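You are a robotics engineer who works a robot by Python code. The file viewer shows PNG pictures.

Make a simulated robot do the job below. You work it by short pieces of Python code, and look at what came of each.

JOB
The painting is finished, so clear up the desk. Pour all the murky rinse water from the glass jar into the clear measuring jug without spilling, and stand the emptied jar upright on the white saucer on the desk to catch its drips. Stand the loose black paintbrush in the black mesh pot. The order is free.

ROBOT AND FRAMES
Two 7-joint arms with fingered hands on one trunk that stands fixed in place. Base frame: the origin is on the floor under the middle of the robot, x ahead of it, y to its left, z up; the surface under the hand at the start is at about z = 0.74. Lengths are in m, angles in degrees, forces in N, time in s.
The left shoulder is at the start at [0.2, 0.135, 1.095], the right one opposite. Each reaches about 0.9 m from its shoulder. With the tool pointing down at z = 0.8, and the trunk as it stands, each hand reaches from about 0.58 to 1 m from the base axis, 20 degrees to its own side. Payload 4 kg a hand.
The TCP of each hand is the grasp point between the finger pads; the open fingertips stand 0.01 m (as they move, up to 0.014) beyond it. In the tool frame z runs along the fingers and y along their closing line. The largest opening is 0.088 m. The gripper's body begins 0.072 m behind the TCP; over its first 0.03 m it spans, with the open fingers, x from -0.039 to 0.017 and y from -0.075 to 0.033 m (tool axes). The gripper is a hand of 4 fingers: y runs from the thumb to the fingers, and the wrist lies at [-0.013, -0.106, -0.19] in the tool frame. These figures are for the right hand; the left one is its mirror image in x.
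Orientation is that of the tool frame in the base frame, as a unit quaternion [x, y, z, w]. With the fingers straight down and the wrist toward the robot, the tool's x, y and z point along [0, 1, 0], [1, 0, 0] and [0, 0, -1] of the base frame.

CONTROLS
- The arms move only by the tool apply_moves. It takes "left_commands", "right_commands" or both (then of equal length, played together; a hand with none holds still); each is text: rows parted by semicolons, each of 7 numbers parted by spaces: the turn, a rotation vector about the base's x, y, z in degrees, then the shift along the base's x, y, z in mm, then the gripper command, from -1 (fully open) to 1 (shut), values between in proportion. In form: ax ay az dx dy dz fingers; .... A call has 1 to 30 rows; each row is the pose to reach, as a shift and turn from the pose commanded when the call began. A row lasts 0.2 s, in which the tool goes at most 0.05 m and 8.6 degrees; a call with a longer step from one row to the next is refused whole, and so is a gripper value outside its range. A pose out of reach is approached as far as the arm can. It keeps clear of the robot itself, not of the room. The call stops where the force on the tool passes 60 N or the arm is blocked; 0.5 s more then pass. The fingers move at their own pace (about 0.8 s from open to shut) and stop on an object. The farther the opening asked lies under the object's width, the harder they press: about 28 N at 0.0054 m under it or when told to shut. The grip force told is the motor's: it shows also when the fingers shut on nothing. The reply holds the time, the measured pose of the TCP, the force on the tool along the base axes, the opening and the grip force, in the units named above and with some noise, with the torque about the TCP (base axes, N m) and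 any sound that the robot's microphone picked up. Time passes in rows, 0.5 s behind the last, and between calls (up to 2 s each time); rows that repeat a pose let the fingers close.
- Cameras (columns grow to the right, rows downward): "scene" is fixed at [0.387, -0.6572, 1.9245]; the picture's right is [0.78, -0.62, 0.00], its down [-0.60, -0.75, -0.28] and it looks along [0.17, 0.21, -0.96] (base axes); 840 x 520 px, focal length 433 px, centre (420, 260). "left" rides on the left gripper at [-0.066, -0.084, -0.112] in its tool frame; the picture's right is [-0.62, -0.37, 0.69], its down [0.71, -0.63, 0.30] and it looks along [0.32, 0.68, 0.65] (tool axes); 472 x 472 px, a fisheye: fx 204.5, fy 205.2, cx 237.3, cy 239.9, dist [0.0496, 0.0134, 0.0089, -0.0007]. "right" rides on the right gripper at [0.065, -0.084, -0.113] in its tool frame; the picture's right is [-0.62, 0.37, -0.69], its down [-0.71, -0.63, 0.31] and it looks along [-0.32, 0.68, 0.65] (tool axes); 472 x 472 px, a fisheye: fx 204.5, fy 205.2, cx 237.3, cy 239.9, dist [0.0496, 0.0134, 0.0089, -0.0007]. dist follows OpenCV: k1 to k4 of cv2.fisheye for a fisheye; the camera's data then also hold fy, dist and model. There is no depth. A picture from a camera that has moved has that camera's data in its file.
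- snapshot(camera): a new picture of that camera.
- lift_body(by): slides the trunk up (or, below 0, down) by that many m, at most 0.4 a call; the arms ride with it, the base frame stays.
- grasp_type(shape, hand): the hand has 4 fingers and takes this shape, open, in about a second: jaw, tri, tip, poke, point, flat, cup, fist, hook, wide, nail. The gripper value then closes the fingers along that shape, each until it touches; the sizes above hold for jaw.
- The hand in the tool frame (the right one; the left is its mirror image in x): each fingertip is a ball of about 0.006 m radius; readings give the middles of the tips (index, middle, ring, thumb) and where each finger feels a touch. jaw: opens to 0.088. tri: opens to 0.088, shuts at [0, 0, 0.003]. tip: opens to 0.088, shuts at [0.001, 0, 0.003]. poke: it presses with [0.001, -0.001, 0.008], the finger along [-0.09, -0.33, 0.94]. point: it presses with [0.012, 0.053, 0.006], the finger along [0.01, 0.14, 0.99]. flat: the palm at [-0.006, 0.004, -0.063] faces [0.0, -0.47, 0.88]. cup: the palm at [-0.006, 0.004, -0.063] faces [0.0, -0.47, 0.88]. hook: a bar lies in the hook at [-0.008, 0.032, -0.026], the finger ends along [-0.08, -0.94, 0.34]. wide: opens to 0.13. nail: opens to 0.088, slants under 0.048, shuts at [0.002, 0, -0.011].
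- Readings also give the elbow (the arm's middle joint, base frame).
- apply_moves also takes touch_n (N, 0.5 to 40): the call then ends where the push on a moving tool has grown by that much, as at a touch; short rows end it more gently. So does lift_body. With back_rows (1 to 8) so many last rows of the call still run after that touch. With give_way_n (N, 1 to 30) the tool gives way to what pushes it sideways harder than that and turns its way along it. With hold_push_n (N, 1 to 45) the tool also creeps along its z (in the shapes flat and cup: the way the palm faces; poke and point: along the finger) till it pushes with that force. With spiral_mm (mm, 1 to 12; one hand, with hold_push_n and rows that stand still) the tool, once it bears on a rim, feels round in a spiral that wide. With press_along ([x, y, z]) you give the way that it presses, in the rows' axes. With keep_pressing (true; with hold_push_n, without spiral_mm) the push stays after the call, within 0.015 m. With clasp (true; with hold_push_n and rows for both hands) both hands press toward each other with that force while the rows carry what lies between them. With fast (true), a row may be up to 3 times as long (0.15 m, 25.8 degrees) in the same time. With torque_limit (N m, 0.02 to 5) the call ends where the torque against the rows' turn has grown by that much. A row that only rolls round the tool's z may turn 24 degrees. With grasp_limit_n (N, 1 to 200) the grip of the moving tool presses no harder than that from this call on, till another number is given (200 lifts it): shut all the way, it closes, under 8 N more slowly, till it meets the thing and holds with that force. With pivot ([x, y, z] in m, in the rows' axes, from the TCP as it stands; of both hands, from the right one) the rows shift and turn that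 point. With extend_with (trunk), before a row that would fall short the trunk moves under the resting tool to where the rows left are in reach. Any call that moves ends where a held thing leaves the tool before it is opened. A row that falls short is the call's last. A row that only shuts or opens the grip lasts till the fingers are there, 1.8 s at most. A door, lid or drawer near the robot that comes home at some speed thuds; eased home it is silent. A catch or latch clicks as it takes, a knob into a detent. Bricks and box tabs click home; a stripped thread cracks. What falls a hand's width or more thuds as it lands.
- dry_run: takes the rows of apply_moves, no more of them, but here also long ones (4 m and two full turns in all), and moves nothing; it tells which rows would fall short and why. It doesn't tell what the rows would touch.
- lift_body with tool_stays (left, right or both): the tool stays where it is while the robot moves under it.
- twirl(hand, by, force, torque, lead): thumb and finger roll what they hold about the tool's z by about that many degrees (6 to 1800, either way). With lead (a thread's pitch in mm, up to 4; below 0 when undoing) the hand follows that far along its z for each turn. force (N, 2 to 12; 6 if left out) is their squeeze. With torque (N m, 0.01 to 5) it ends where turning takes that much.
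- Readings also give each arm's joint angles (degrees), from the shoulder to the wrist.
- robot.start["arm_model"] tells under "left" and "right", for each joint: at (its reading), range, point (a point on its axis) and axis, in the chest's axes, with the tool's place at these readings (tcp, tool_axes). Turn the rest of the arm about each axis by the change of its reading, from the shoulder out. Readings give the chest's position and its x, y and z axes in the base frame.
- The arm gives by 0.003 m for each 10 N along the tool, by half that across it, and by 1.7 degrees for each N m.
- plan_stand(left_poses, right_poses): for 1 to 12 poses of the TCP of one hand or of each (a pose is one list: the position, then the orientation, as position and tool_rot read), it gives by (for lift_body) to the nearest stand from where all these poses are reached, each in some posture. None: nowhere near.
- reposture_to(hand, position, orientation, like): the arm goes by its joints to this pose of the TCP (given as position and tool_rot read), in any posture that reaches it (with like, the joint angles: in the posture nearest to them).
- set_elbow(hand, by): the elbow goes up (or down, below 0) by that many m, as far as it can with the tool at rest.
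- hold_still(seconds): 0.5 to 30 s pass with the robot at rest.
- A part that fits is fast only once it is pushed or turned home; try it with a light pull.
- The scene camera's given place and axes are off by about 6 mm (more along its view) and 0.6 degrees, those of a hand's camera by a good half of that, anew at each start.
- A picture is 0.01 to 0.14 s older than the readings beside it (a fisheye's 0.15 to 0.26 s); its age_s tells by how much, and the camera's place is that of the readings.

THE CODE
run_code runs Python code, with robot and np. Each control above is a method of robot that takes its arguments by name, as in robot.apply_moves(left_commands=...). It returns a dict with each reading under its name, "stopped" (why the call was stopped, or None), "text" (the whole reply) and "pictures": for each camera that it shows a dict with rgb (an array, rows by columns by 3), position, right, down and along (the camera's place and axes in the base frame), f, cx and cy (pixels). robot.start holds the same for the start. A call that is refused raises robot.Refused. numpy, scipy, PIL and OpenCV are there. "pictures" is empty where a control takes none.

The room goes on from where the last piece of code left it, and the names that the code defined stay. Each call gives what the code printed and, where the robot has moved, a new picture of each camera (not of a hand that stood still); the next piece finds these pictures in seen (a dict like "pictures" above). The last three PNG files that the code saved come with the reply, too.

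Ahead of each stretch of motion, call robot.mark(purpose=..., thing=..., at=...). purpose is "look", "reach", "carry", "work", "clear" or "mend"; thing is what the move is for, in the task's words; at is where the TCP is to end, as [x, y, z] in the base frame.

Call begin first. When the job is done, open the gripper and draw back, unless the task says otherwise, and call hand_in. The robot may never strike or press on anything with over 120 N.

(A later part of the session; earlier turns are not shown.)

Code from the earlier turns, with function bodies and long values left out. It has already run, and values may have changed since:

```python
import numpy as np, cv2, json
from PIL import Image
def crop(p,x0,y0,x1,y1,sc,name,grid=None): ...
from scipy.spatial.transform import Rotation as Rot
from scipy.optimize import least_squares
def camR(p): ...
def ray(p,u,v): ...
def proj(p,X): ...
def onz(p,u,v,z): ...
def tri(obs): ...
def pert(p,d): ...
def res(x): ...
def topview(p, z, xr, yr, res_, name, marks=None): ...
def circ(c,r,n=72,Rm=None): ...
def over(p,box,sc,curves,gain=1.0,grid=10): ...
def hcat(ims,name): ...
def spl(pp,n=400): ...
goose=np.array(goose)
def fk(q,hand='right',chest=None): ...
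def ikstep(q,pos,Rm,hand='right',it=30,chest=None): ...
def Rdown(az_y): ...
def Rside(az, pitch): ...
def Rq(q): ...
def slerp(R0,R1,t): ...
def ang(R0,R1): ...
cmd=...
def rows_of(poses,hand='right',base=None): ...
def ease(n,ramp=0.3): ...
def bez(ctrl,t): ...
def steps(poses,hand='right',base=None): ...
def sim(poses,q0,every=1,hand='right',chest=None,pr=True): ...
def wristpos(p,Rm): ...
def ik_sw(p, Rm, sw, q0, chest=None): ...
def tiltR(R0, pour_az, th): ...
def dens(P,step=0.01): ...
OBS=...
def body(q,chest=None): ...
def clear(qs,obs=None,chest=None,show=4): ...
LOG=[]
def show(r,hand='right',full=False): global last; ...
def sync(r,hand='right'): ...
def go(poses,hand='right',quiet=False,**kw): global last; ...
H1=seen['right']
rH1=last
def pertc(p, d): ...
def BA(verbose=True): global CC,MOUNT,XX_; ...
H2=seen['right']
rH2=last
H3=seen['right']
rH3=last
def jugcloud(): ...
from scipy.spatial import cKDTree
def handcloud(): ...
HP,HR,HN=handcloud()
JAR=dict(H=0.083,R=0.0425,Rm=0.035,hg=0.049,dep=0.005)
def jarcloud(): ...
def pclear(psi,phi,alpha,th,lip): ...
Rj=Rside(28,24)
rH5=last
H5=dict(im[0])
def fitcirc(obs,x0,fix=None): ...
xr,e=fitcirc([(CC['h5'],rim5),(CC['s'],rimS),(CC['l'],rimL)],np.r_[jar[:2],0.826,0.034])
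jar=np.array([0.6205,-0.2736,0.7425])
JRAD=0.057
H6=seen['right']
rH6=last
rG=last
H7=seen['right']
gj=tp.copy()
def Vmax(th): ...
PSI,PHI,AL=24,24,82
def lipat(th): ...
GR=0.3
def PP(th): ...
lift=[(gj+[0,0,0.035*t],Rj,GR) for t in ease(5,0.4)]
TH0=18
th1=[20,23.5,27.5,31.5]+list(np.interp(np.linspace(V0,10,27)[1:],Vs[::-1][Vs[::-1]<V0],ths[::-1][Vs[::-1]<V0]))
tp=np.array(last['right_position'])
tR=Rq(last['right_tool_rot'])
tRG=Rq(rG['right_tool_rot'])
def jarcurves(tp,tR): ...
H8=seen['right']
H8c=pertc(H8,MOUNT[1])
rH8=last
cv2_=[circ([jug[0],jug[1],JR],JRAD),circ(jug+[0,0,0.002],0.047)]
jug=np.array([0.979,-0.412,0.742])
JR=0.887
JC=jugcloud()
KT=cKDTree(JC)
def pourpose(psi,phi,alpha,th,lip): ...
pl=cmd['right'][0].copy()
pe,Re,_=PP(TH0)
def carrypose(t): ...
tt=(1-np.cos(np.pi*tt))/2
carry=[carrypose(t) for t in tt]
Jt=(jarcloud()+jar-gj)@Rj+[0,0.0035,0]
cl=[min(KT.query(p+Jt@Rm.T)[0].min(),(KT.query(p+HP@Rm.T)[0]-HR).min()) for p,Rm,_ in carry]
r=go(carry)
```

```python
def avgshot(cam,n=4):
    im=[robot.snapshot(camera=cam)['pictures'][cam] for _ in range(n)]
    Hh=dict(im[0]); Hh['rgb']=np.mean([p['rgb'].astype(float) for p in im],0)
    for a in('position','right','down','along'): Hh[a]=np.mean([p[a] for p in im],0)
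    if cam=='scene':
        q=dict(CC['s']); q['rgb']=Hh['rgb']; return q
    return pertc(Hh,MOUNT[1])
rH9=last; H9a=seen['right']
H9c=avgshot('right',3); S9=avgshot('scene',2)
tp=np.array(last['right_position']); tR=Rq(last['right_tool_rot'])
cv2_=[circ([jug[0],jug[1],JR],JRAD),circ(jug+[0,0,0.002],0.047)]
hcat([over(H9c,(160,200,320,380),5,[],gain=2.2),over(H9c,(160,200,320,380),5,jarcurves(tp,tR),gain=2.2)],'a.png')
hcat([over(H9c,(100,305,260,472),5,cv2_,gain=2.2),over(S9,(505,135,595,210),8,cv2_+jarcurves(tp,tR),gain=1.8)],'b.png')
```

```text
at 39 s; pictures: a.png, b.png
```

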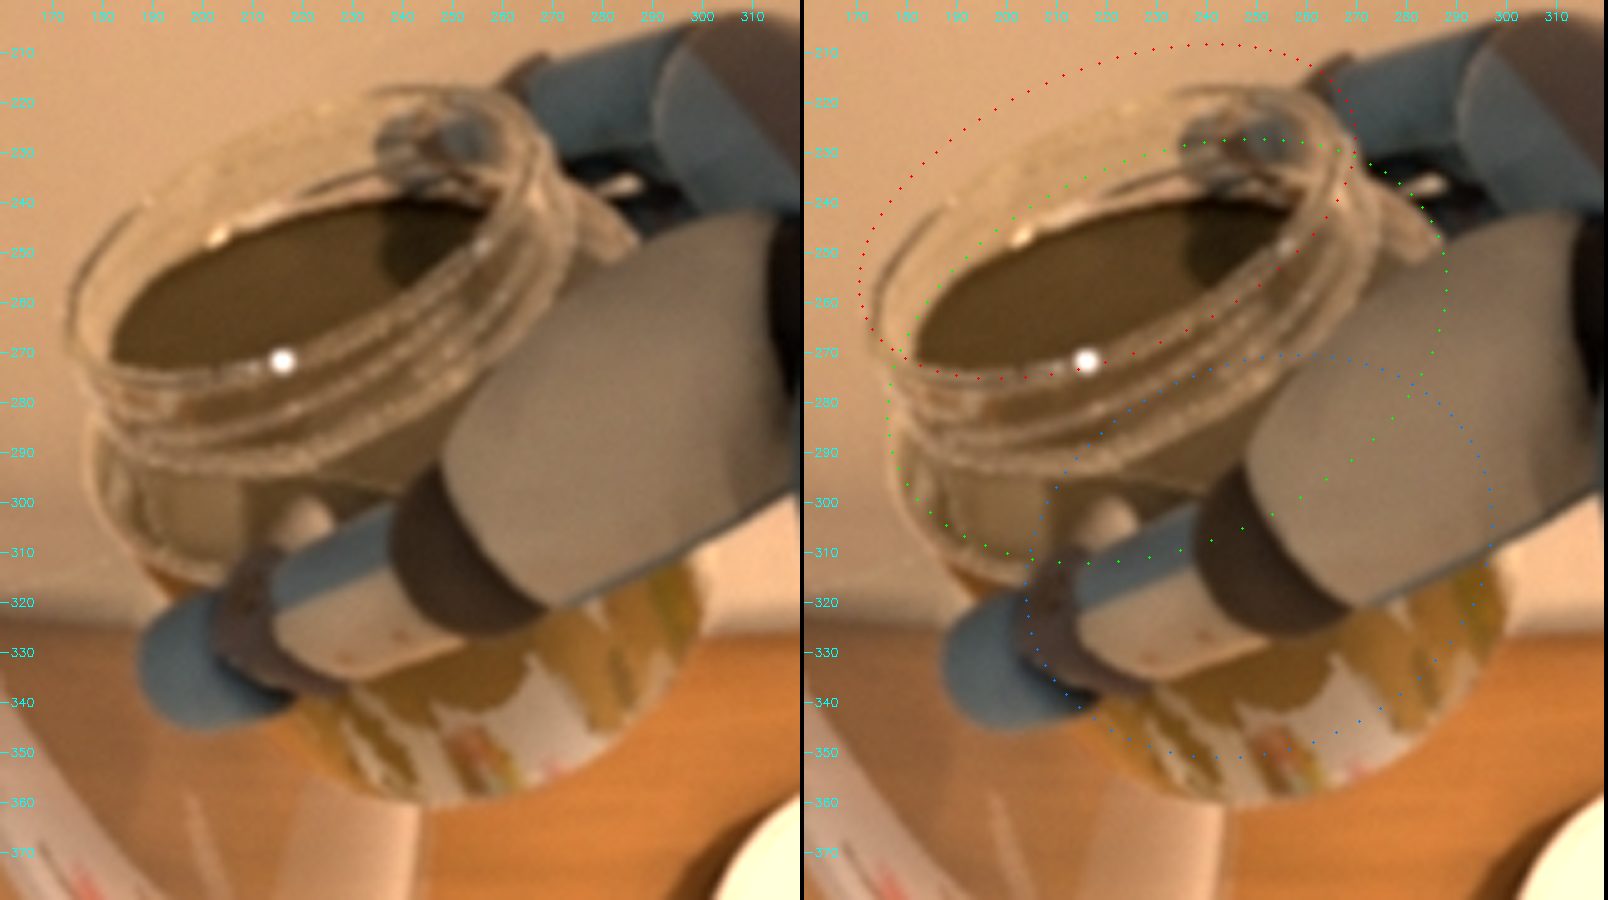

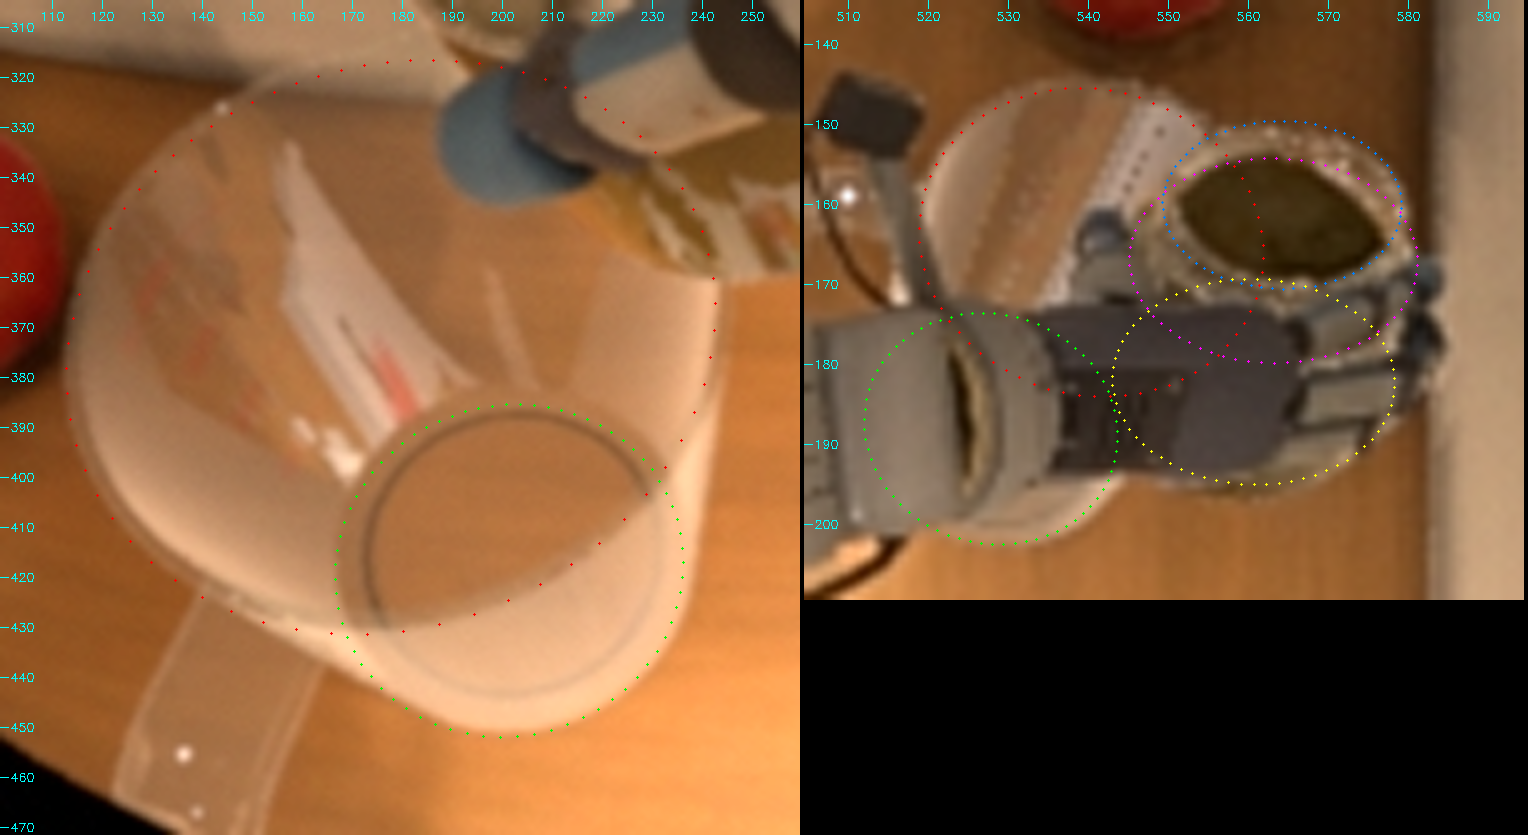

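```python
def toolcam(Hc,tp,tR):
    q=dict(Hc); q['position']=tR.T@(Hc['position']-tp)
    for a in('right','down','along'): q[a]=tR.T@Hc[a]
    return q
Hn=dict(H9c); 
# nominal camera in the tool frame, averaged over the pictures so far
tcs=[toolcam(pertc(Hh,MOUNT[1]),np.array(rr_['right_position']),Rq(rr_['right_tool_rot'])) for Hh,rr_ in [(H1,rH1),(H2,rH2),(H3,rH3),(H5,rH5),(H6,rH6),(H7,rG),(H8,rH8),(H9a,rH9)]]
TC=dict(tcs[0])
for a in('position','right','down','along'): TC[a]=np.mean([t[a] for t in tcs],0)
print(TC['position'])
def jarT(x):  # jar frame in the tool frame; x = turn (deg, tool axes, about the TCP) and shift (mm) from the grasp
    dR=Rot.from_rotvec(np.radians(x[:3])).as_matrix(); return dR@Rj.T, dR@(Rj.T@(jar-gj))+x[3:6]/1000
def cdist(cu,uvs):
    r=[]
    for u,v in uvs:
        i=np.argmin(np.linalg.norm(cu-[u,v],axis=1)); n=len(cu)-1; t=cu[(i+1)%n]-cu[(i-1)%n]; t/=np.linalg.norm(t); r.append(t[0]*(v-cu[i,1])-t[1]*(u-cu[i,0]))
    return r
def jcurves(x,rimr=0.0338):
    Rm,t=jarT(x); return [c@Rm.T+t for c in (circ([0,0,0.084],rimr,721),circ([0,0,0.0055],0.043,721),circ([0,0,0.060],0.0435,721))]
def fitjar(rim,base,x0=np.zeros(6),extra=None):
    def f(x):
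        c=jcurves(x); r=cdist(proj(TC,c[0]),rim)+cdist(proj(TC,c[1]),base)+[ (np.array(x[:3])@(Rj.T@[0,0,1]))*1.0]
        if extra: r+=extra(c)
        return np.array(r)
    so=least_squares(f,x0+0.01,diff_step=1e-3,x_scale=1.0,jac=lambda x:np.array([(f(x+0.05*e)-f(x-0.05*e))/0.1 for e in np.eye(6)]).T); return so.x,np.sqrt(np.mean(so.fun**2))
x7,e=fitjar([(170.5,256),(174,243),(188,228),(210,214),(240,206.3),(260,211),(268.5,222),(267,237),(252,254),(230,267.5),(201,275),(180,272)],[(222,345),(235,351.5),(247,353),(265,350),(283,339),(294,325)]); print('grasp',x7,e)
x8,e=fitjar([(173.3,255),(178,241),(192,226),(212,213.5),(241,206.3),(261,211),(269,224),(266,238),(250,254),(228,266),(200,272.3),(181,269)],[(224,344),(236,350),(248,351.5),(266,348),(284,337),(294,324)]); print('lift',x8,e)
x9,e=fitjar([(173.5,262),(177,251),(189,240),(210,226.5),(236,217.7),(252,217),(263,222),(266,231),(257,247),(238,262),(216,271.5),(195,275.5),(179,272)],[(222,348),(235,357),(250,360),(268,357),(285,346),(297,332),(300,321)]); print('jug',x9,e)
T9=dict(TC); T9['rgb']=H9c['rgb']; T9a=dict(TC); T9a['rgb']=H9a['rgb']
cs=[c[::10] for c in jcurves(x9)]
hcat([over(T9a,(160,200,320,380),5,cs,gain=2.2),over(T9,(160,200,320,380),5,cs,gain=2.2)],'a.png')
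print(Rj@x9[3:],[ (l['t'],l.get('right_opening')) for l in LOG[-4:]])
```

```text
[ 0.0631 -0.0858 -0.1122]
grasp [-0.2565 -1.9287 -0.5788  0.4062 -0.192  -2.7942] 0.5332464597600735
lift [ 0.02   -2.4527  0.0568 -0.7169  2.1842 -1.8706] 0.6235036339012224
jug [ 1.83   -7.0566  4.0861 -6.3425 -0.2559  1.2278] 1.0171872747238433
[-1.4075 -0.4586 -6.2936] [(29.2, 0.1161), (31.0, 0.0965), (32.5, 0.0861), (37.9, 0.0794)]
at 39 s; pictures: a.png
```

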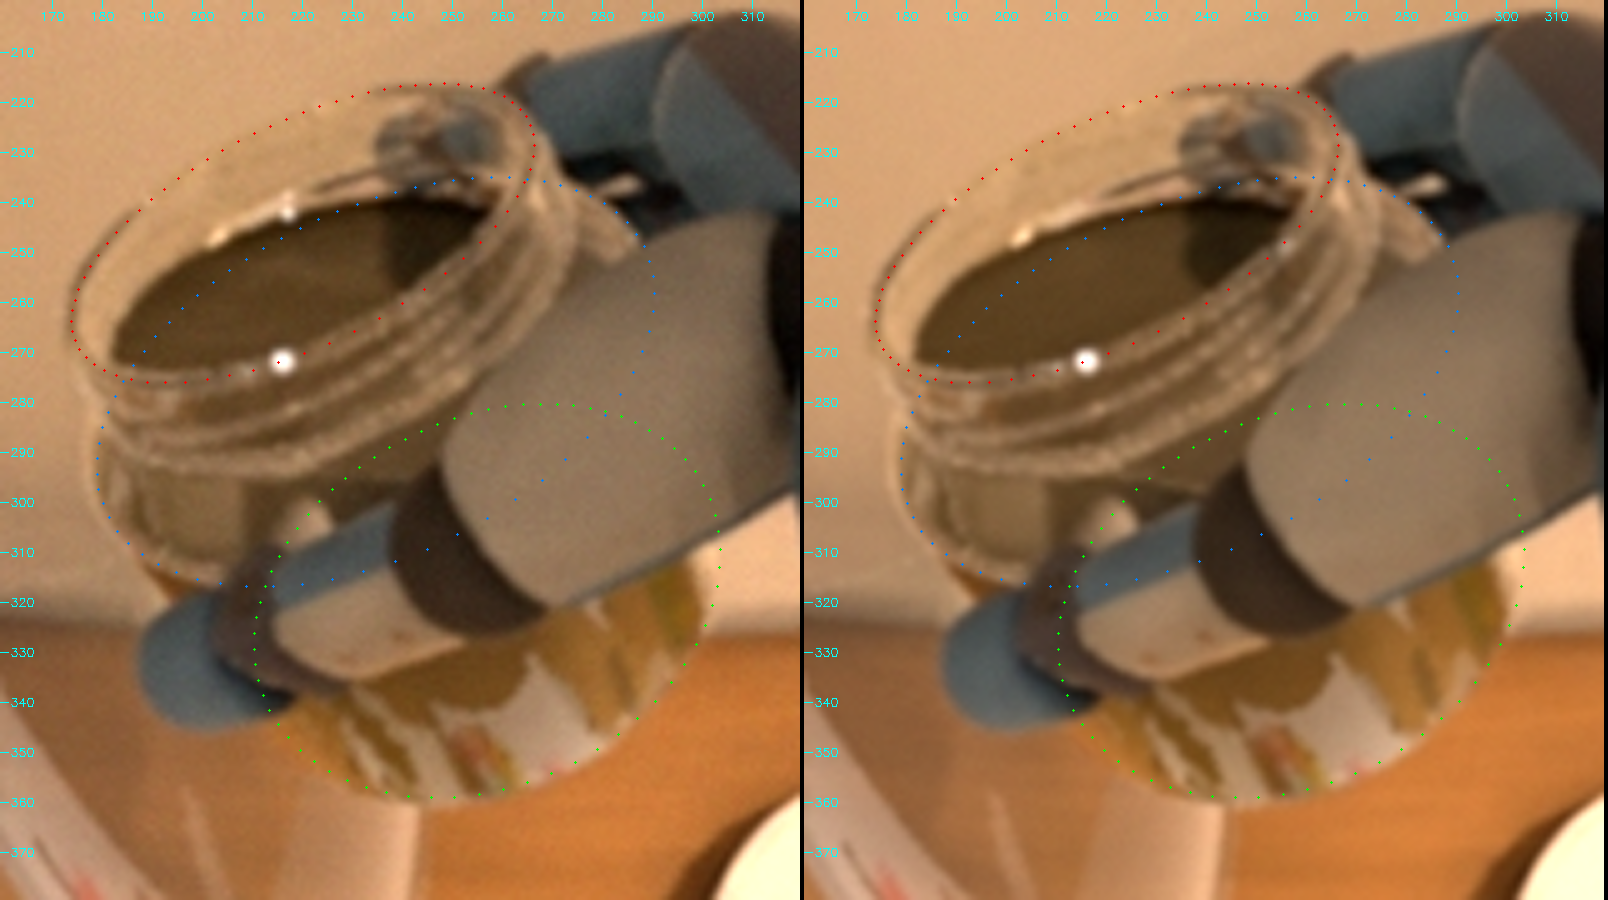

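```python
xj=x9-0.6*x7
RJ,tJ=jarT(xj)
up=tR@RJ[:,2]; print('jar axis now',up,'tilt',np.degrees(np.arccos(up[2])),'toward',np.degrees(np.arctan2(up[1],up[0])))
def pourpose(psi,phi,alpha,th,lip):
    a=np.array([np.cos(np.radians(alpha)),np.sin(np.radians(alpha)),0])
    T=tiltR(np.eye(3),alpha,th); lip0=a*JAR['Rm']+[0,0,JAR['H']]
    Rjar=T@Rot.from_euler('z',psi-28,degrees=True).as_matrix(); org=lip-T@lip0
    Rt=Rjar@RJ.T
    return org-Rt@tJ,Rt,lip+(jarcloud()-lip0)@T.T
CH=np.array(rH9['chest position']); qn=np.array(rH9['right_joint angles'])
OBS['goose']=(dens(goose)-[0,0,0.006],0.008)
for PSI,AL in [(24,82),(24,76),(20,76),(28,82)]:
    av=np.array([np.cos(np.radians(AL)),np.sin(np.radians(AL)),0])
    tl=[20,30,35,40,45,52,60,70,80,90,100,110,120,128]
    print(PSI,AL,[(t,int(1000*pclear(PSI,PHI,AL,t,lipat(t))[0]),pclear(PSI,PHI,AL,t,lipat(t))[1][:2]) for t in tl],'wall',min(pclear(PSI,PHI,AL,t,lipat(t))[2] for t in tl).round(3))
    for sw in (None,55):
        q0=qn if sw is None else ik_sw(tp,tR,sw,qn)[0]
        o=sim([PP(t) for t in np.arange(20,129,2)],q0,pr=False); print('  ',sw,'elbow start',fk(q0)[2][3],'end',o[-1][1][3],np.round(o[-1][0])); clear([a[0] for a in o],show=3)
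```

```text
jar axis now [0.1696 0.2691 0.9481] tilt 18.54628722747256 toward 57.77611206202231
24 82 [(20, 16, 'ja'), (30, 12, 'ja'), (35, 12, 'ja'), (40, 12, 'ja'), (45, 14, 'ja'), (52, 14, 'ja'), (60, 15, 'th'), (70, 14, 'th'), (80, 13, 'th'), (90, 13, 'th'), (100, 14, 'th'), (110, 16, 'th'), (120, 19, 'th'), (128, 23, 'th')] wall 0.036
   None elbow start [ 0.4912 -0.3434  1.1597] end [ 0.54   -0.2613  1.1283] [ 20.  79.  -4.  56.  -9. -59. -42.]
[('goose', (0.055, 'elbow', 54)), ('holder', (0.061, 'elbow', 54)), ('desk', (0.092, 'cam', 54))]
   55 elbow start [ 0.4684 -0.3795  1.1218] end [ 0.5043 -0.3349  1.1057] [ 37.  83.  34.  56. -30. -52. -64.]
[('desk', (0.092, 'cam', 54)), ('holder', (0.114, 'fore', 54)), ('lamphead', (0.14, 'elbow', 8))]
24 76 [(20, 16, 'ja'), (30, 12, 'ja'), (35, 12, 'ja'), (40, 12, 'ja'), (45, 14, 'ja'), (52, 15, 'ja'), (60, 17, 'th'), (70, 16, 'th'), (80, 15, 'th'), (90, 15, 'th'), (100, 16, 'th'), (110, 18, 'th'), (120, 21, 'th'), (128, 25, 'th')] wall 0.044
   None elbow start [ 0.4912 -0.3434  1.1597] end [ 0.5514 -0.2186  1.1417] [ 12.  77. -13.  59.  11. -52. -47.]
[('goose', (0.018, 'elbow', 54)), ('holder', (0.03, 'fore', 54)), ('desk', (0.102, 'cam', 54))]
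   55 elbow start [ 0.4684 -0.3795  1.1218] end [ 0.5233 -0.2978  1.1345] [ 29.  78.  23.  59.  -6. -53. -71.]
[('holder', (0.072, 'fore', 54)), ('desk', (0.102, 'cam', 54)), ('goose', (0.103, 'fore', 54))]
20 76 [(20, 16, 'ja'), (30, 12, 'ja'), (35, 12, 'ja'), (40, 12, 'ja'), (45, 14, 'ja'), (52, 15, 'ja'), (60, 15, 'th'), (70, 14, 'th'), (80, 14, 'th'), (90, 14, 'th'), (100, 15, 'th'), (110, 17, 'th'), (120, 20, 'th'), (128, 24, 'th')] wall 0.044
   None elbow start [ 0.4912 -0.3434  1.1597] end [ 0.5507 -0.226   1.1325] [ 13.  78. -13.  58.   7. -56. -44.]
[('goose', (0.021, 'elbow', 54)), ('holder', (0.04, 'fore', 54)), ('desk', (0.096, 'cam', 54))]
   55 elbow start [ 0.4684 -0.3795  1.1218] end [ 0.52   -0.3066  1.1229] [ 31.  80.  25.  58. -13. -55. -68.]
[('holder', (0.086, 'fore', 54)), ('desk', (0.096, 'cam', 54)), ('goose', (0.11, 'elbow', 54))]
28 82 [(20, 16, 'ja'), (30, 12, 'ja'), (35, 12, 'ja'), (40, 12, 'ja'), (45, 14, 'ja'), (52, 14, 'ja'), (60, 16, 'th'), (70, 15, 'th'), (80, 14, 'th'), (90, 14, 'th'), (100, 15, 'th'), (110, 17, 'th'), (120, 20, 'th'), (128, 24, 'th')] wall 0.036
   None elbow start [ 0.4912 -0.3434  1.1597] end [ 0.5401 -0.257   1.1402] [ 19.  77.  -3.  58.  -6. -55. -45.]
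[('goose', (0.055, 'elbow', 54)), ('holder', (0.06, 'fore', 54)), ('desk', (0.099, 'cam', 54))]
   55 elbow start [ 0.4684 -0.3795  1.1218] end [ 0.5063 -0.3307  1.1182] [ 36.  81.  33.  58. -24. -50. -68.]
[('desk', (0.099, 'cam', 54)), ('holder', (0.102, 'fore', 54)), ('goose', (0.134, 'fore', 54))]
at 39 s; pictures: none, as the robot has not moved
```

```python
PSI,AL=24,82; av=np.array([np.cos(np.radians(AL)),np.sin(np.radians(AL)),0])
cmd['right'][0]=tp.copy()
pc_,Rc_,_=cmd['right']; pq,Rq_,_=PP(18.5)
dp=pc_-pq; dr_=Rot.from_matrix(Rc_@Rq_.T).as_rotvec(); print(dp,np.degrees(dr_))
w=[0.82,0.52,0.24,0.06]+[0]*26
pour1=[]
for t,wi in zip(th1,w):
    p,Rm,_=PP(t); pour1.append((p+dp*wi,Rot.from_rotvec(dr_*wi).as_matrix()@Rm,GR))
Jt=jarcloud()@RJ.T+tJ
cl=[min(KT.query(p+Jt@Rm.T)[0].min(),(KT.query(p+HP@Rm.T)[0]-HR).min()) for p,Rm,_ in pour1]
print(steps(pour1),np.round(cl,3))
dr=robot.dry_run(right_commands=rows_of(pour1))['text']; print(dr)
if dr.startswith('every row') and min(cl)>0.009:
    robot.mark(purpose='work',thing='pour the rinse water from the glass jar into the measuring jug',at=[float(v) for v in pour1[-1][0]])
    r=go(pour1)
```

```text
[ 0.0004 -0.0012 -0.0086] [ 2.4794  6.9209 -2.3641]
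(np.float64(0.004204369361657606), np.float64(4.900588590791481)) [0.008 0.011 0.012 0.012 0.012 0.012 0.013 0.014 0.014 0.015 0.015 0.015 0.015 0.015 0.016 0.017 0.016 0.015 0.015 0.015 0.014 0.014 0.014 0.014 0.014 0.013
 0.013 0.013 0.013 0.014]
every row is in reach
right fingertips at the last pose, as now bent (base frame): [[1.005, -0.446, 0.988], [1.0, -0.461, 0.996], [0.993, -0.471, 1.0], [0.951, -0.459, 0.913]]
at 39 s; pictures: scene
```

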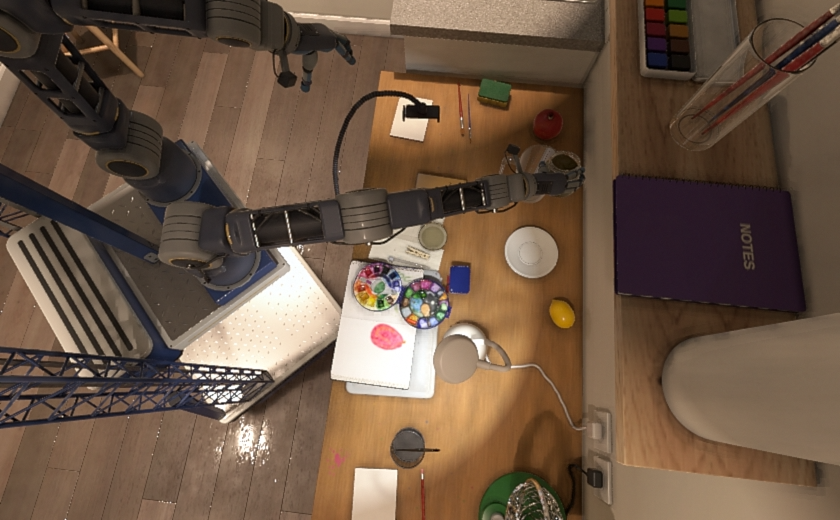

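```python
robot.mark(purpose='work',thing='pour the rinse water from the glass jar into the measuring jug',at=[float(v) for v in pour1[-1][0]])
r=go(pour1)
print(r['text'][-300:])
```

```text
t 45.2 stopped None
   right_position [0.9748, -0.4529, 0.9521]
   right_tool_rot [0.66, 0.543, 0.179, 0.487]
   right_wrist_force [-0.4, 0.2, -3.0]
   right_moment [0.06, 0.01, -0.02]
   right_opening 0.0794
   right_finger_force 25.0
   right_shape wide
   right_fingertips [[0.007, 0.0444, 0.003], [-0.01, 0.0475, 0.0034], [-0.0237, 0.0483, -0.0002], [-0.0002, -0.0468, 0.0025]]
   right_touch [[0.0056, 0.0412, -0.005], [-0.0106, 0.0459, 0.0014], [-0.0221, 0.0436, 0.0013], [0.001, -0.0392, -0.0162]]
   right_joint angles [26.0, 76.0, 4.8, 56.6, -8.6, -50.4, -15.5]
   right_elbow [0.5236, -0.2958, 1.1437]
   right joints allow a turn about the tool's z of [90.0, -90.0]
   chest position [0.2031, -0.0008, 1.0927]
.0, 4.8, 56.6, -8.6, -50.4, -15.5]
right_elbow: [0.5236, -0.2958, 1.1437]
right joints allow a turn about the tool's z of: [90.0, -90.0]
trunk travel left (down, up): [-0.55, 0.22]
chest position: [0.2031, -0.0008, 1.0927]
chest axes: [[1.0, 0.0, -0.0017], [0.0, 1.0, 0.0004], [0.0017, -0.0004, 1.0]]
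at 45 s; pictures: scene, right
```

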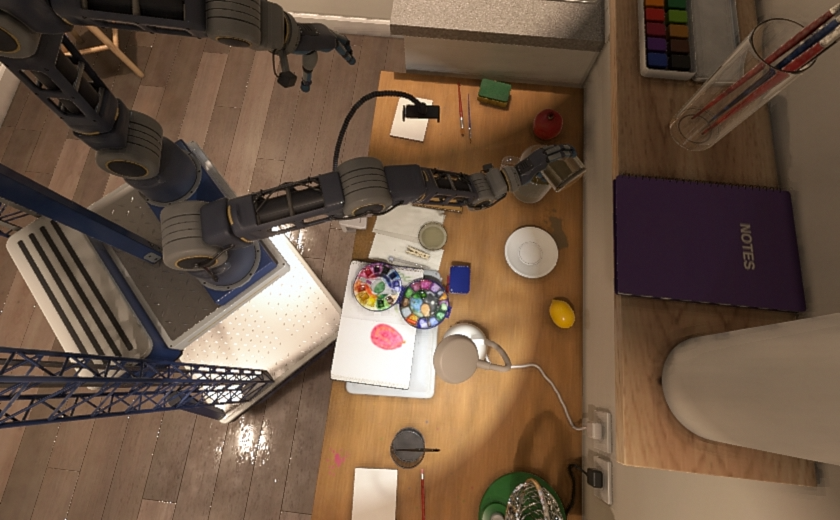

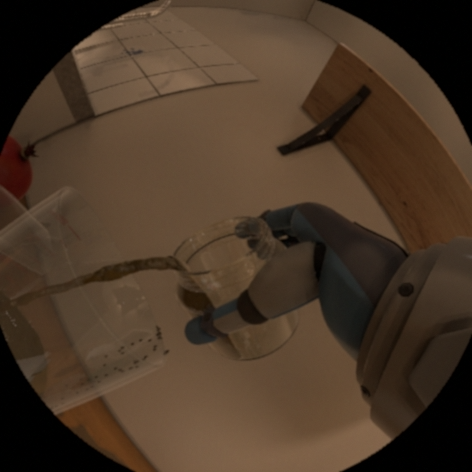

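```python
rH10=last; H10=seen['right']; H10c=pertc(H10,MOUNT[1]); S10=dict(CC['s']); S10['rgb']=seen['scene']['rgb']
tp=np.array(last['right_position']); tR=Rq(last['right_tool_rot'])
hcat([over(S9,(495,135,595,290),6,[],gain=1.6),over(S10,(495,135,595,290),6,[],gain=1.6)],'a.png')
Image.fromarray(over(H10c,(0,170,320,440),4,[circ([jug[0],jug[1],JR],JRAD)],gain=2.2)).save('b.png')
print([onz(S10,*uv,0.742) for uv in [(555,218),(560,232),(561,246)]])
```

```text
[array([ 0.9767, -0.5318,  0.742 ]), array([ 0.958 , -0.5724,  0.742 ]), array([ 0.9307, -0.605 ,  0.742 ])]
at 45 s; pictures: a.png, b.png
```

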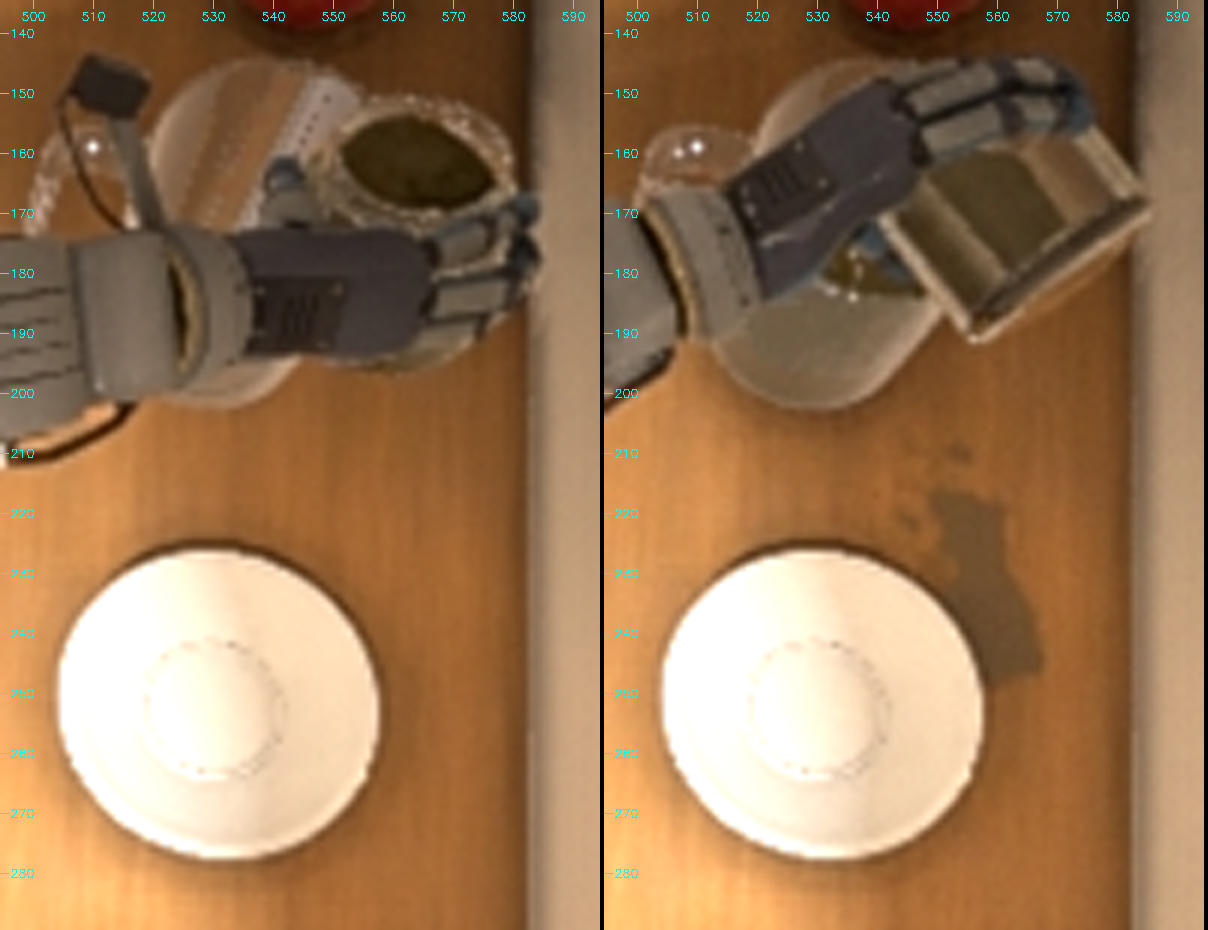

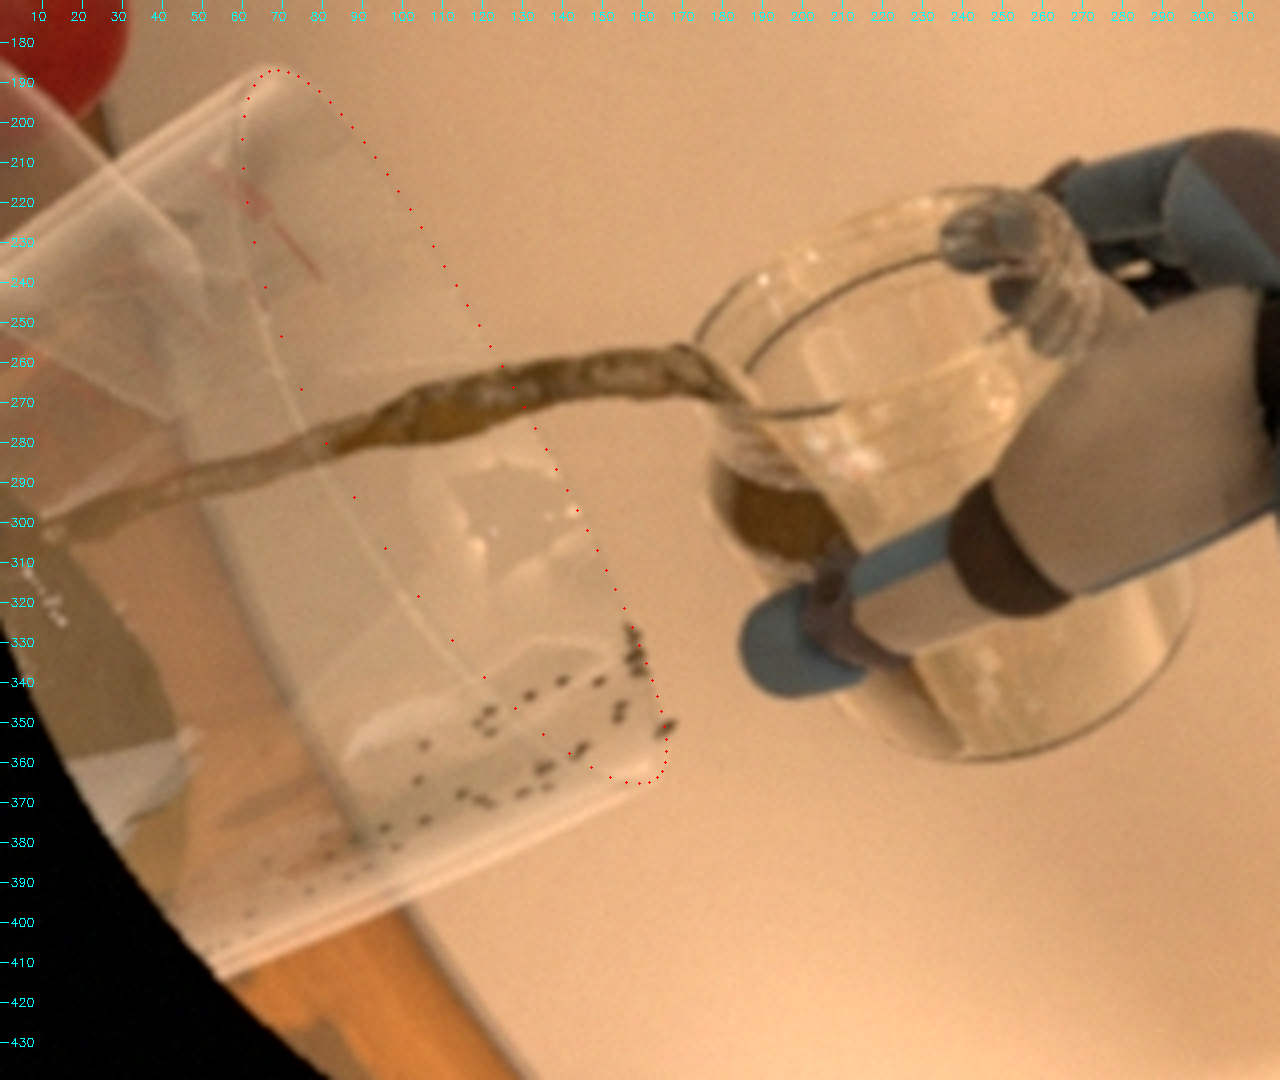

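```python
CH=np.array(last['chest position'])
th2=th1[-1]+(130-th1[-1])*ease(10); pour2=[PP(t) for t in th2]
o=sim(pour2,last['right_joint angles'],5); clear([a[0] for a in o],show=3)
cl=[min(KT.query(p+Jt@Rm.T)[0].min(),(KT.query(p+HP@Rm.T)[0]-HR).min()) for p,Rm,_ in pour2]; print(np.round(cl,3),steps(pour2))
robot.mark(purpose='work',thing='pour the rinse water from the glass jar into the measuring jug',at=[float(v) for v in pour2[-1][0]])
r=go(pour2+[pour2[-1]]*10)
```

```text
4 [ 22.  78.  -1.  56.  -8. -55. -29.] err 0.0000 elbow [ 0.53 -0.27  1.14] wrist [ 0.77 -0.37  0.94]
9 [ 19.  79.  -7.  56.  -7. -59. -42.] err 0.0000 elbow [ 0.54 -0.25  1.13] wrist [ 0.77 -0.36  0.93]
[('goose', (0.047, 'elbow', 9)), ('holder', (0.058, 'elbow', 9)), ('desk', (0.09, 'cam', 9))]
[0.014 0.014 0.015 0.016 0.017 0.018 0.02  0.022 0.024 0.025] (np.float64(0.0045966640603727505), np.float64(4.6332380569458005))
t 49.8 stopped None
   right_position [0.9806, -0.4195, 0.9483]
   right_tool_rot [0.484, 0.593, -0.024, 0.643]
   right_wrist_force [0.6, 0.0, -2.1]
   right_mean force [0.05, -0.03, -2.03]
   right_moment [0.04, 0.01, -0.02]
   right_opening 0.0791
   right_finger_force 24.8
   right_shape wide
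   right_fingertips [[0.007, 0.0444, 0.003], [-0.01, 0.0475, 0.0034], [-0.0237, 0.0483, -0.0002], [-0.0006, -0.0476, 0.0023]]
   right_touch [[0.0063, 0.042, -0.0049], [-0.0105, 0.0465, 0.0021], [-0.0234, 0.0437, 0.0012], [0.0018, -0.0391, -0.0171]]
   right_joint angles [18.2, 78.6, -6.9, 56.6, -7.0, -59.1, -41.7]
   right_elbow [0.5413, -0.251, 1.1312]
   right joints allow a turn about the tool's z of [60.0, -130.0]
   chest position [0.2031, -0.0007, 1.0927]
at 50 s; pictures: scene, right
```

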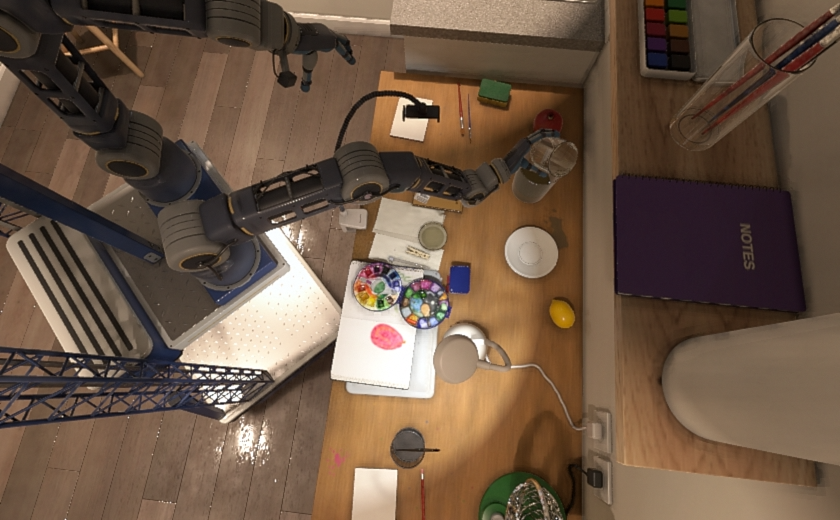

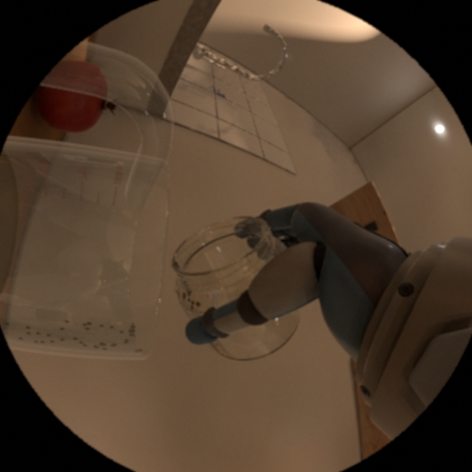

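```python
rH11=last; H11=seen['right']; H11c=pertc(H11,MOUNT[1]); S11=dict(CC['s']); S11['rgb']=seen['scene']['rgb']
tp=np.array(last['right_position']); tR=Rq(last['right_tool_rot'])
T11=dict(TC); T11['rgb']=H11['rgb']
hcat([over(T11,(160,200,320,380),5,[],gain=2.4),over(T11,(160,200,320,380),5,[c[::10] for c in jcurves(x9)],gain=2.4)],'a.png')
Image.fromarray(over(S11,(490,100,595,290),6,[],gain=1.6)).save('b.png')
```

```text
at 50 s; pictures: a.png, b.png
```

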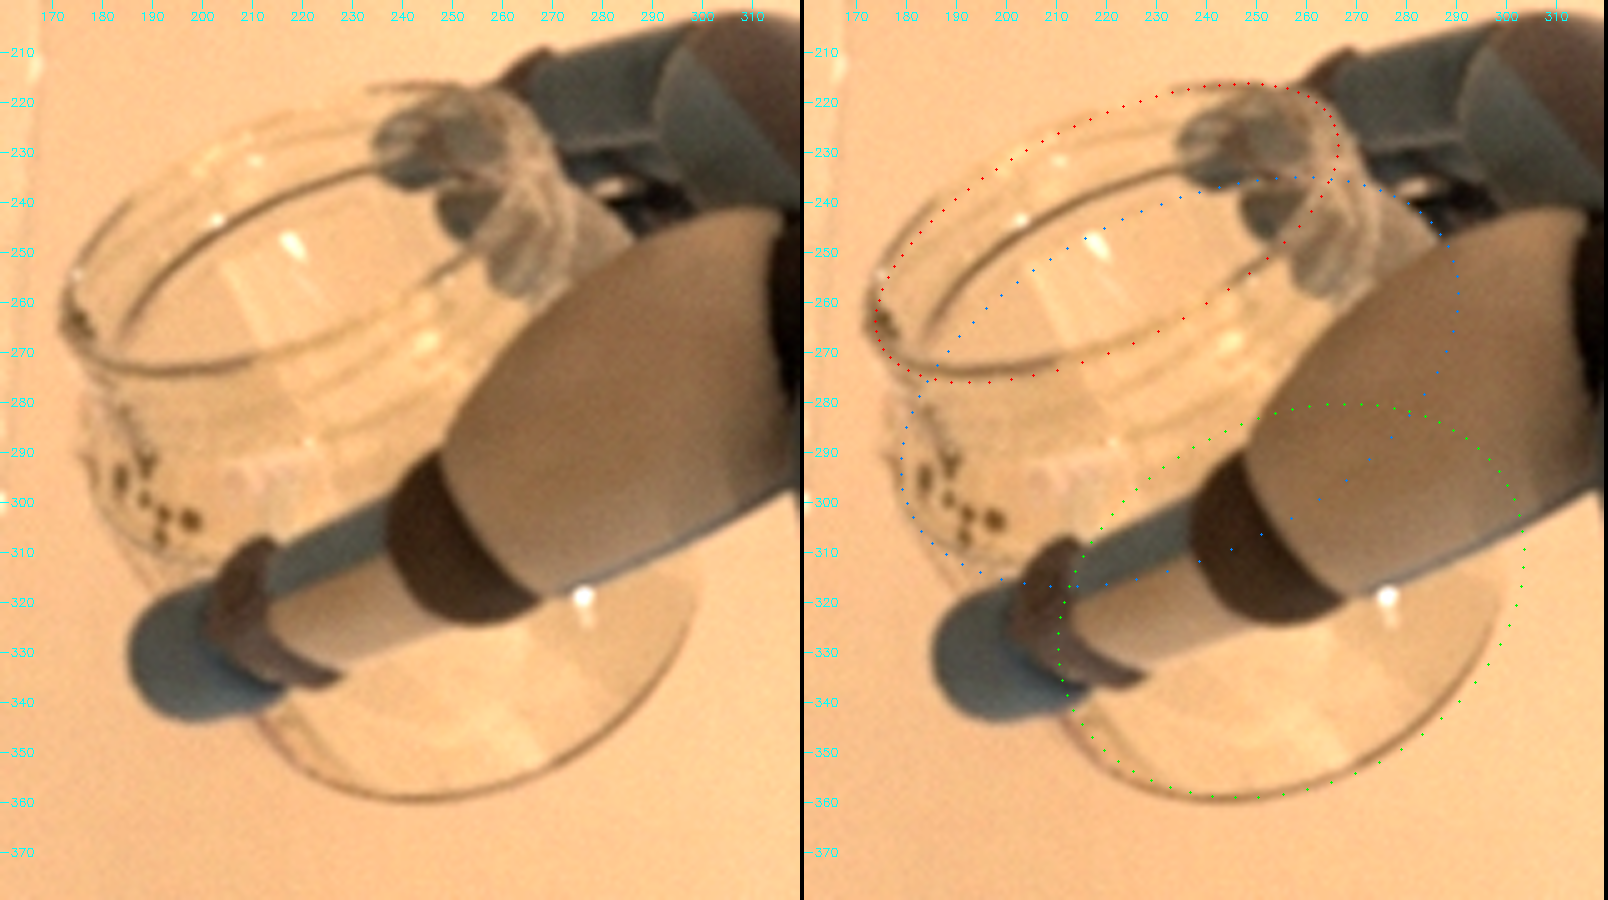

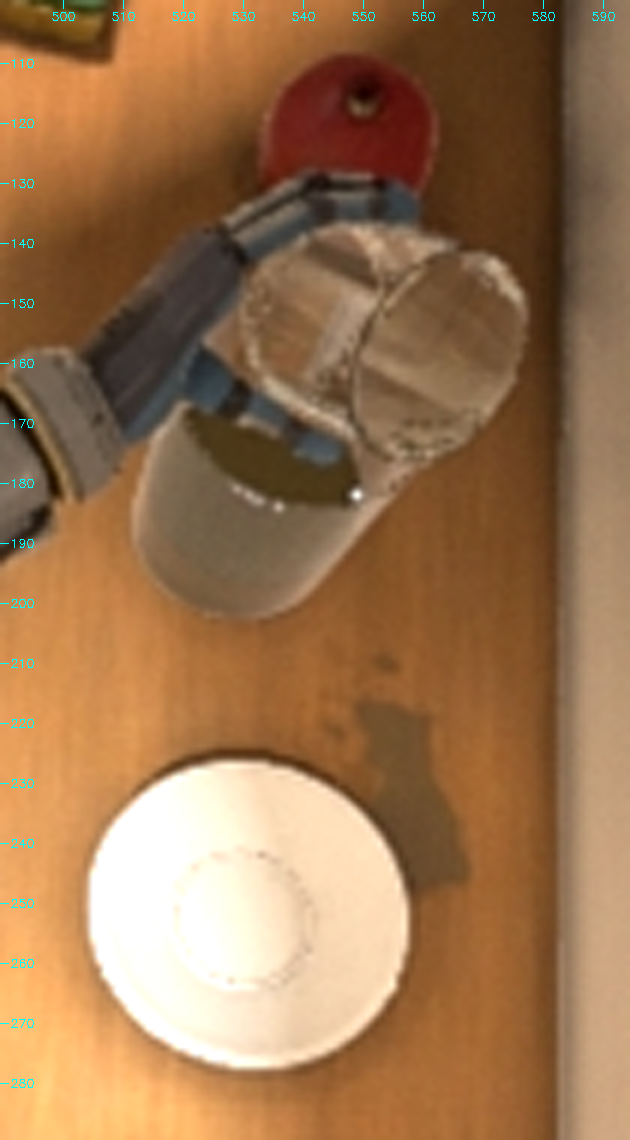

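```python
x11,e=fitjar([(173.3,260),(177,250),(186,240),(210,225.5),(236,217.3),(250,216.8),(263,222),(266,231),(248,254.5),(210,271.7),(193,274),(180,272)],[(211,343),(220,353),(235,358.7),(248,359.3),(265,356.5),(282,346.5),(293,333),(298.5,320)],x0=x9); print(x11,e)
wa,wb=onz(CC['s'],583,150,0.742),onz(CC['s'],582,300,0.742); wn=np.cross(wb-wa,[0,0,1]); wn/=np.linalg.norm(wn); print('wall',wa,wb,wn)
if wn@(jug-wa)<0: wn=-wn
print('tin',tri([(CC['s'],459.5,279.5),(CC['r'],154,255.5),(CC['h1'],124,93)]))
OBS['tin']=(np.array([[0.635,-0.493,0.745]]),0.045)
RJ,tJ=jarT(x11-0.8*x7)
Jt=jarcloud()@RJ.T+tJ
sau=np.array([0.846,-0.564,0.749])
def jarpose(org,Rjar): Rt=Rjar@RJ.T; return (org-Rt@tJ,Rt,GR)
PS=-10
Rz=lambda a:Rot.from_euler('z',a,degrees=True).as_matrix()
cmd['right'][0]=tp.copy()
pc_,Rc_,_=cmd['right']; Rjar0=Rc_@RJ; mid0=pc_+Rc_@tJ+Rjar0@[0,0,0.042]
Rjar1=Rz(PS-28); mid1=sau+[0,0,0.042+0.022]
print('jar middle now',mid0)
def backpose(t):
    k=np.clip(t/0.78,0,1); k=np.sin(k*np.pi/2)*0.4+0.6*k*k*(3-2*k)
    Rjar=slerp(Rjar0,Rjar1,k)
    m=bez([mid0,mid0+[-0.005,-0.04,0.05],[0.90,-0.54,1.0],[0.846,-0.564,0.93],mid1],t)
    return jarpose(m-Rjar@[0,0,0.042],Rjar)
pathC=[backpose(t) for t in ease(30,0.15)]
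print(steps(pathC))
print('jug',np.round([min(KT.query(p+Jt@Rm.T)[0].min(),(KT.query(p+HP@Rm.T)[0]-HR).min()) for p,Rm,_ in pathC],3))
print('wall',min(min(((p+Jt@Rm.T-wa)@wn).min(),((p+HP@Rm.T-wa)@wn-HR).min()) for p,Rm,_ in pathC))
pdown=jarpose(sau,Rjar1)
o=sim(pathC+[pdown],last['right_joint angles'],5); clear([a[0] for a in o[2:]],show=6)
print(pdown[0],pdown[1][:,2],pdown[1][:,1])
print(robot.dry_run(right_commands=rows_of(pathC[1:]+[pdown]))['text'])
```

```text
[ 2.3438 -5.4248  5.2775 -5.3215 -0.7732  2.1967] 0.41422256654290995
wall [ 1.1972 -0.4234  0.742 ] [ 0.8671 -0.7549  0.742 ] [-0.7085  0.7057  0.    ]
tin (array([ 0.6354, -0.5001,  0.7659]), [[-0.4, -0.5], [0.7, 0.4], [-0.5, 0.5]])
jar middle now [ 0.9778 -0.4299  0.9585]
(np.float64(0.015375277724606633), np.float64(8.588174100560234))
jug [0.025 0.027 0.03  0.031 0.032 0.036 0.04  0.043 0.045 0.048 0.051 0.055 0.058 0.061 0.064 0.065 0.066 0.068 0.071 0.074 0.078 0.079 0.081 0.084 0.088 0.091
 0.094 0.096 0.097 0.097]
wall 0.07688097353407541
4 [ 21.  77.  -0.  58.  -2. -60. -33.] err 0.0000 elbow [ 0.54 -0.27  1.14] wrist [ 0.77 -0.36  0.94]
9 [ 29.  73.  14.  63.   9. -62. -15.] err 0.0000 elbow [ 0.52 -0.3   1.16] wrist [ 0.77 -0.36  0.97]
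14 [ 39.  71.  28.  69.  20. -59.   6.] err 0.0000 elbow [ 0.49 -0.34  1.18] wrist [ 0.75 -0.38  0.99]
19 [ 47.  73.  36.  73.  23. -54.  22.] err 0.0000 elbow [ 0.46 -0.38  1.17] wrist [ 0.72 -0.4   0.98]
24 [ 50.  79.  36.  73.  16. -55.  29.] err 0.0000 elbow [ 0.45 -0.4   1.13] wrist [ 0.69 -0.42  0.92]
29 [ 49.  86.  34.  67.  12. -55.  32.] err 0.0000 elbow [ 0.45 -0.39  1.09] wrist [ 0.69 -0.42  0.87]
30 [ 48.  89.  34.  64.  11. -55.  33.] err 0.0000 elbow [ 0.46 -0.39  1.07] wrist [ 0.69 -0.42  0.85]
[('tin', (0.012, 'wrist', 28)), ('desk', (0.025, 'wrist', 28)), ('goose', (0.052, 'elbow', 0)), ('pal', (0.052, 'wrist', 28)), ('holder', (0.06, 'elbow', 0)), ('lamphead', (0.121, 'elbow', 23))]
[ 0.8482 -0.5639  0.8057] [ 0.9176 -0.2034 -0.3416] [-0.1762 -0.9783  0.1093]
every row is in reach
right fingertips at the last pose, as now bent (base frame): [[0.845, -0.608, 0.817], [0.838, -0.612, 0.802], [0.832, -0.612, 0.79], [0.857, -0.518, 0.8]]
at 51 s; pictures: scene
```

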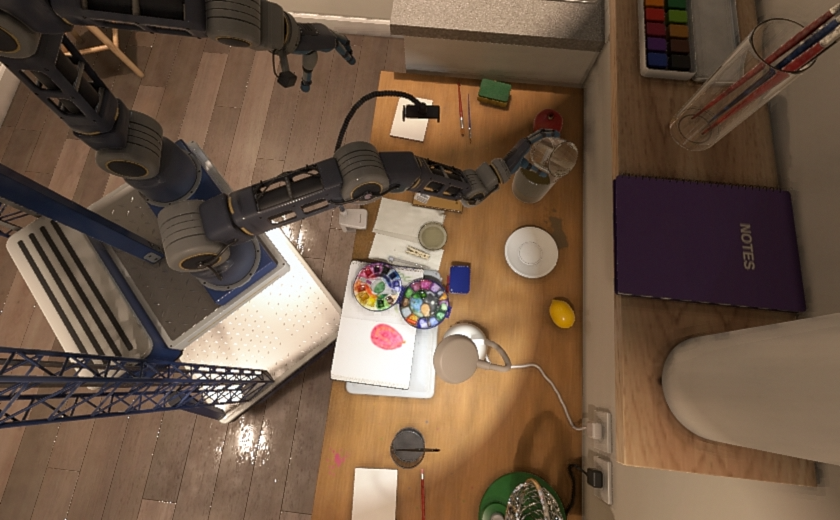

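```python
kk=np.r_[ease(24,0.2),np.ones(6)]
tt=np.linspace(0,1,31)[1:]; uu=np.clip(tt,0,1); uu=0.5*(1-np.cos(np.pi*uu**1.25))
pathC=[]
for k,u in zip(kk,uu):
    Rjar=slerp(Rjar0,Rjar1,k)
    m=bez([mid0,mid0+[-0.005,-0.04,0.03],[0.90,-0.54,0.99],[0.846,-0.564,0.92],mid1],u)
    pathC.append(jarpose(m-Rjar@[0,0,0.042],Rjar))
cl=np.array([min(KT.query(p+Jt@Rm.T)[0].min(),(KT.query(p+HP@Rm.T)[0]-HR).min()) for p,Rm,_ in pathC]); print(steps(pathC),np.round(cl,3))
for i in range(0,16,3):
    p,Rm,_=pathC[i]; rim=p+Jt[-36:]@Rm.T; lp=rim[rim[:,2].argmin()]; print(i,round(np.degrees(np.arccos((Rm@RJ)[2,2]))),np.linalg.norm((lp-jug)[:2]).round(3))
if cl.min()>0.015 and steps(pathC)[1]<8.3:
    robot.mark(purpose='carry',thing='emptied glass jar to the white saucer',at=[float(v) for v in pdown[0]])
    r=go(pathC)
```

```text
(np.float64(0.018008433978587115), np.float64(6.360937739597902)) [0.024 0.024 0.024 0.022 0.022 0.026 0.031 0.034 0.036 0.037 0.038 0.039 0.042 0.045 0.047 0.05  0.054 0.058 0.062 0.067 0.072 0.076 0.081 0.086 0.091 0.093
 0.095 0.096 0.097 0.097]
0 127 0.006
3 114 0.004
6 96 0.011
9 77 0.005
12 58 0.024
15 39 0.064
t 57.4 stopped None
   right_position [0.8476, -0.5646, 0.8284]
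   right_tool_rot [0.818, -0.041, 0.565, 0.095]
   right_wrist_force [0.2, 0.2, -1.7]
   right_moment [0.06, 0.03, 0.01]
   right_opening 0.079
   right_finger_force 24.8
   right_shape wide
   right_fingertips [[0.0066, 0.0455, 0.0026], [-0.0112, 0.0479, 0.0032], [-0.0236, 0.0484, -0.0001], [-0.0017, -0.0467, 0.0022]]
   right_touch [[0.0052, 0.0422, -0.0037], [-0.0111, 0.0457, 0.0017], [-0.0227, 0.0444, 0.0008], [-0.0002, -0.0388, -0.0168]]
   right_joint angles [49.7, 85.9, 35.2, 67.6, 11.5, -55.1, 31.8]
   right_elbow [0.4509, -0.3968, 1.0937]
   right joints allow a turn about the tool's z of [150.0, -120.0]
   chest position [0.2021, -0.0012, 1.0939]
at 58 s; pictures: scene, right
```

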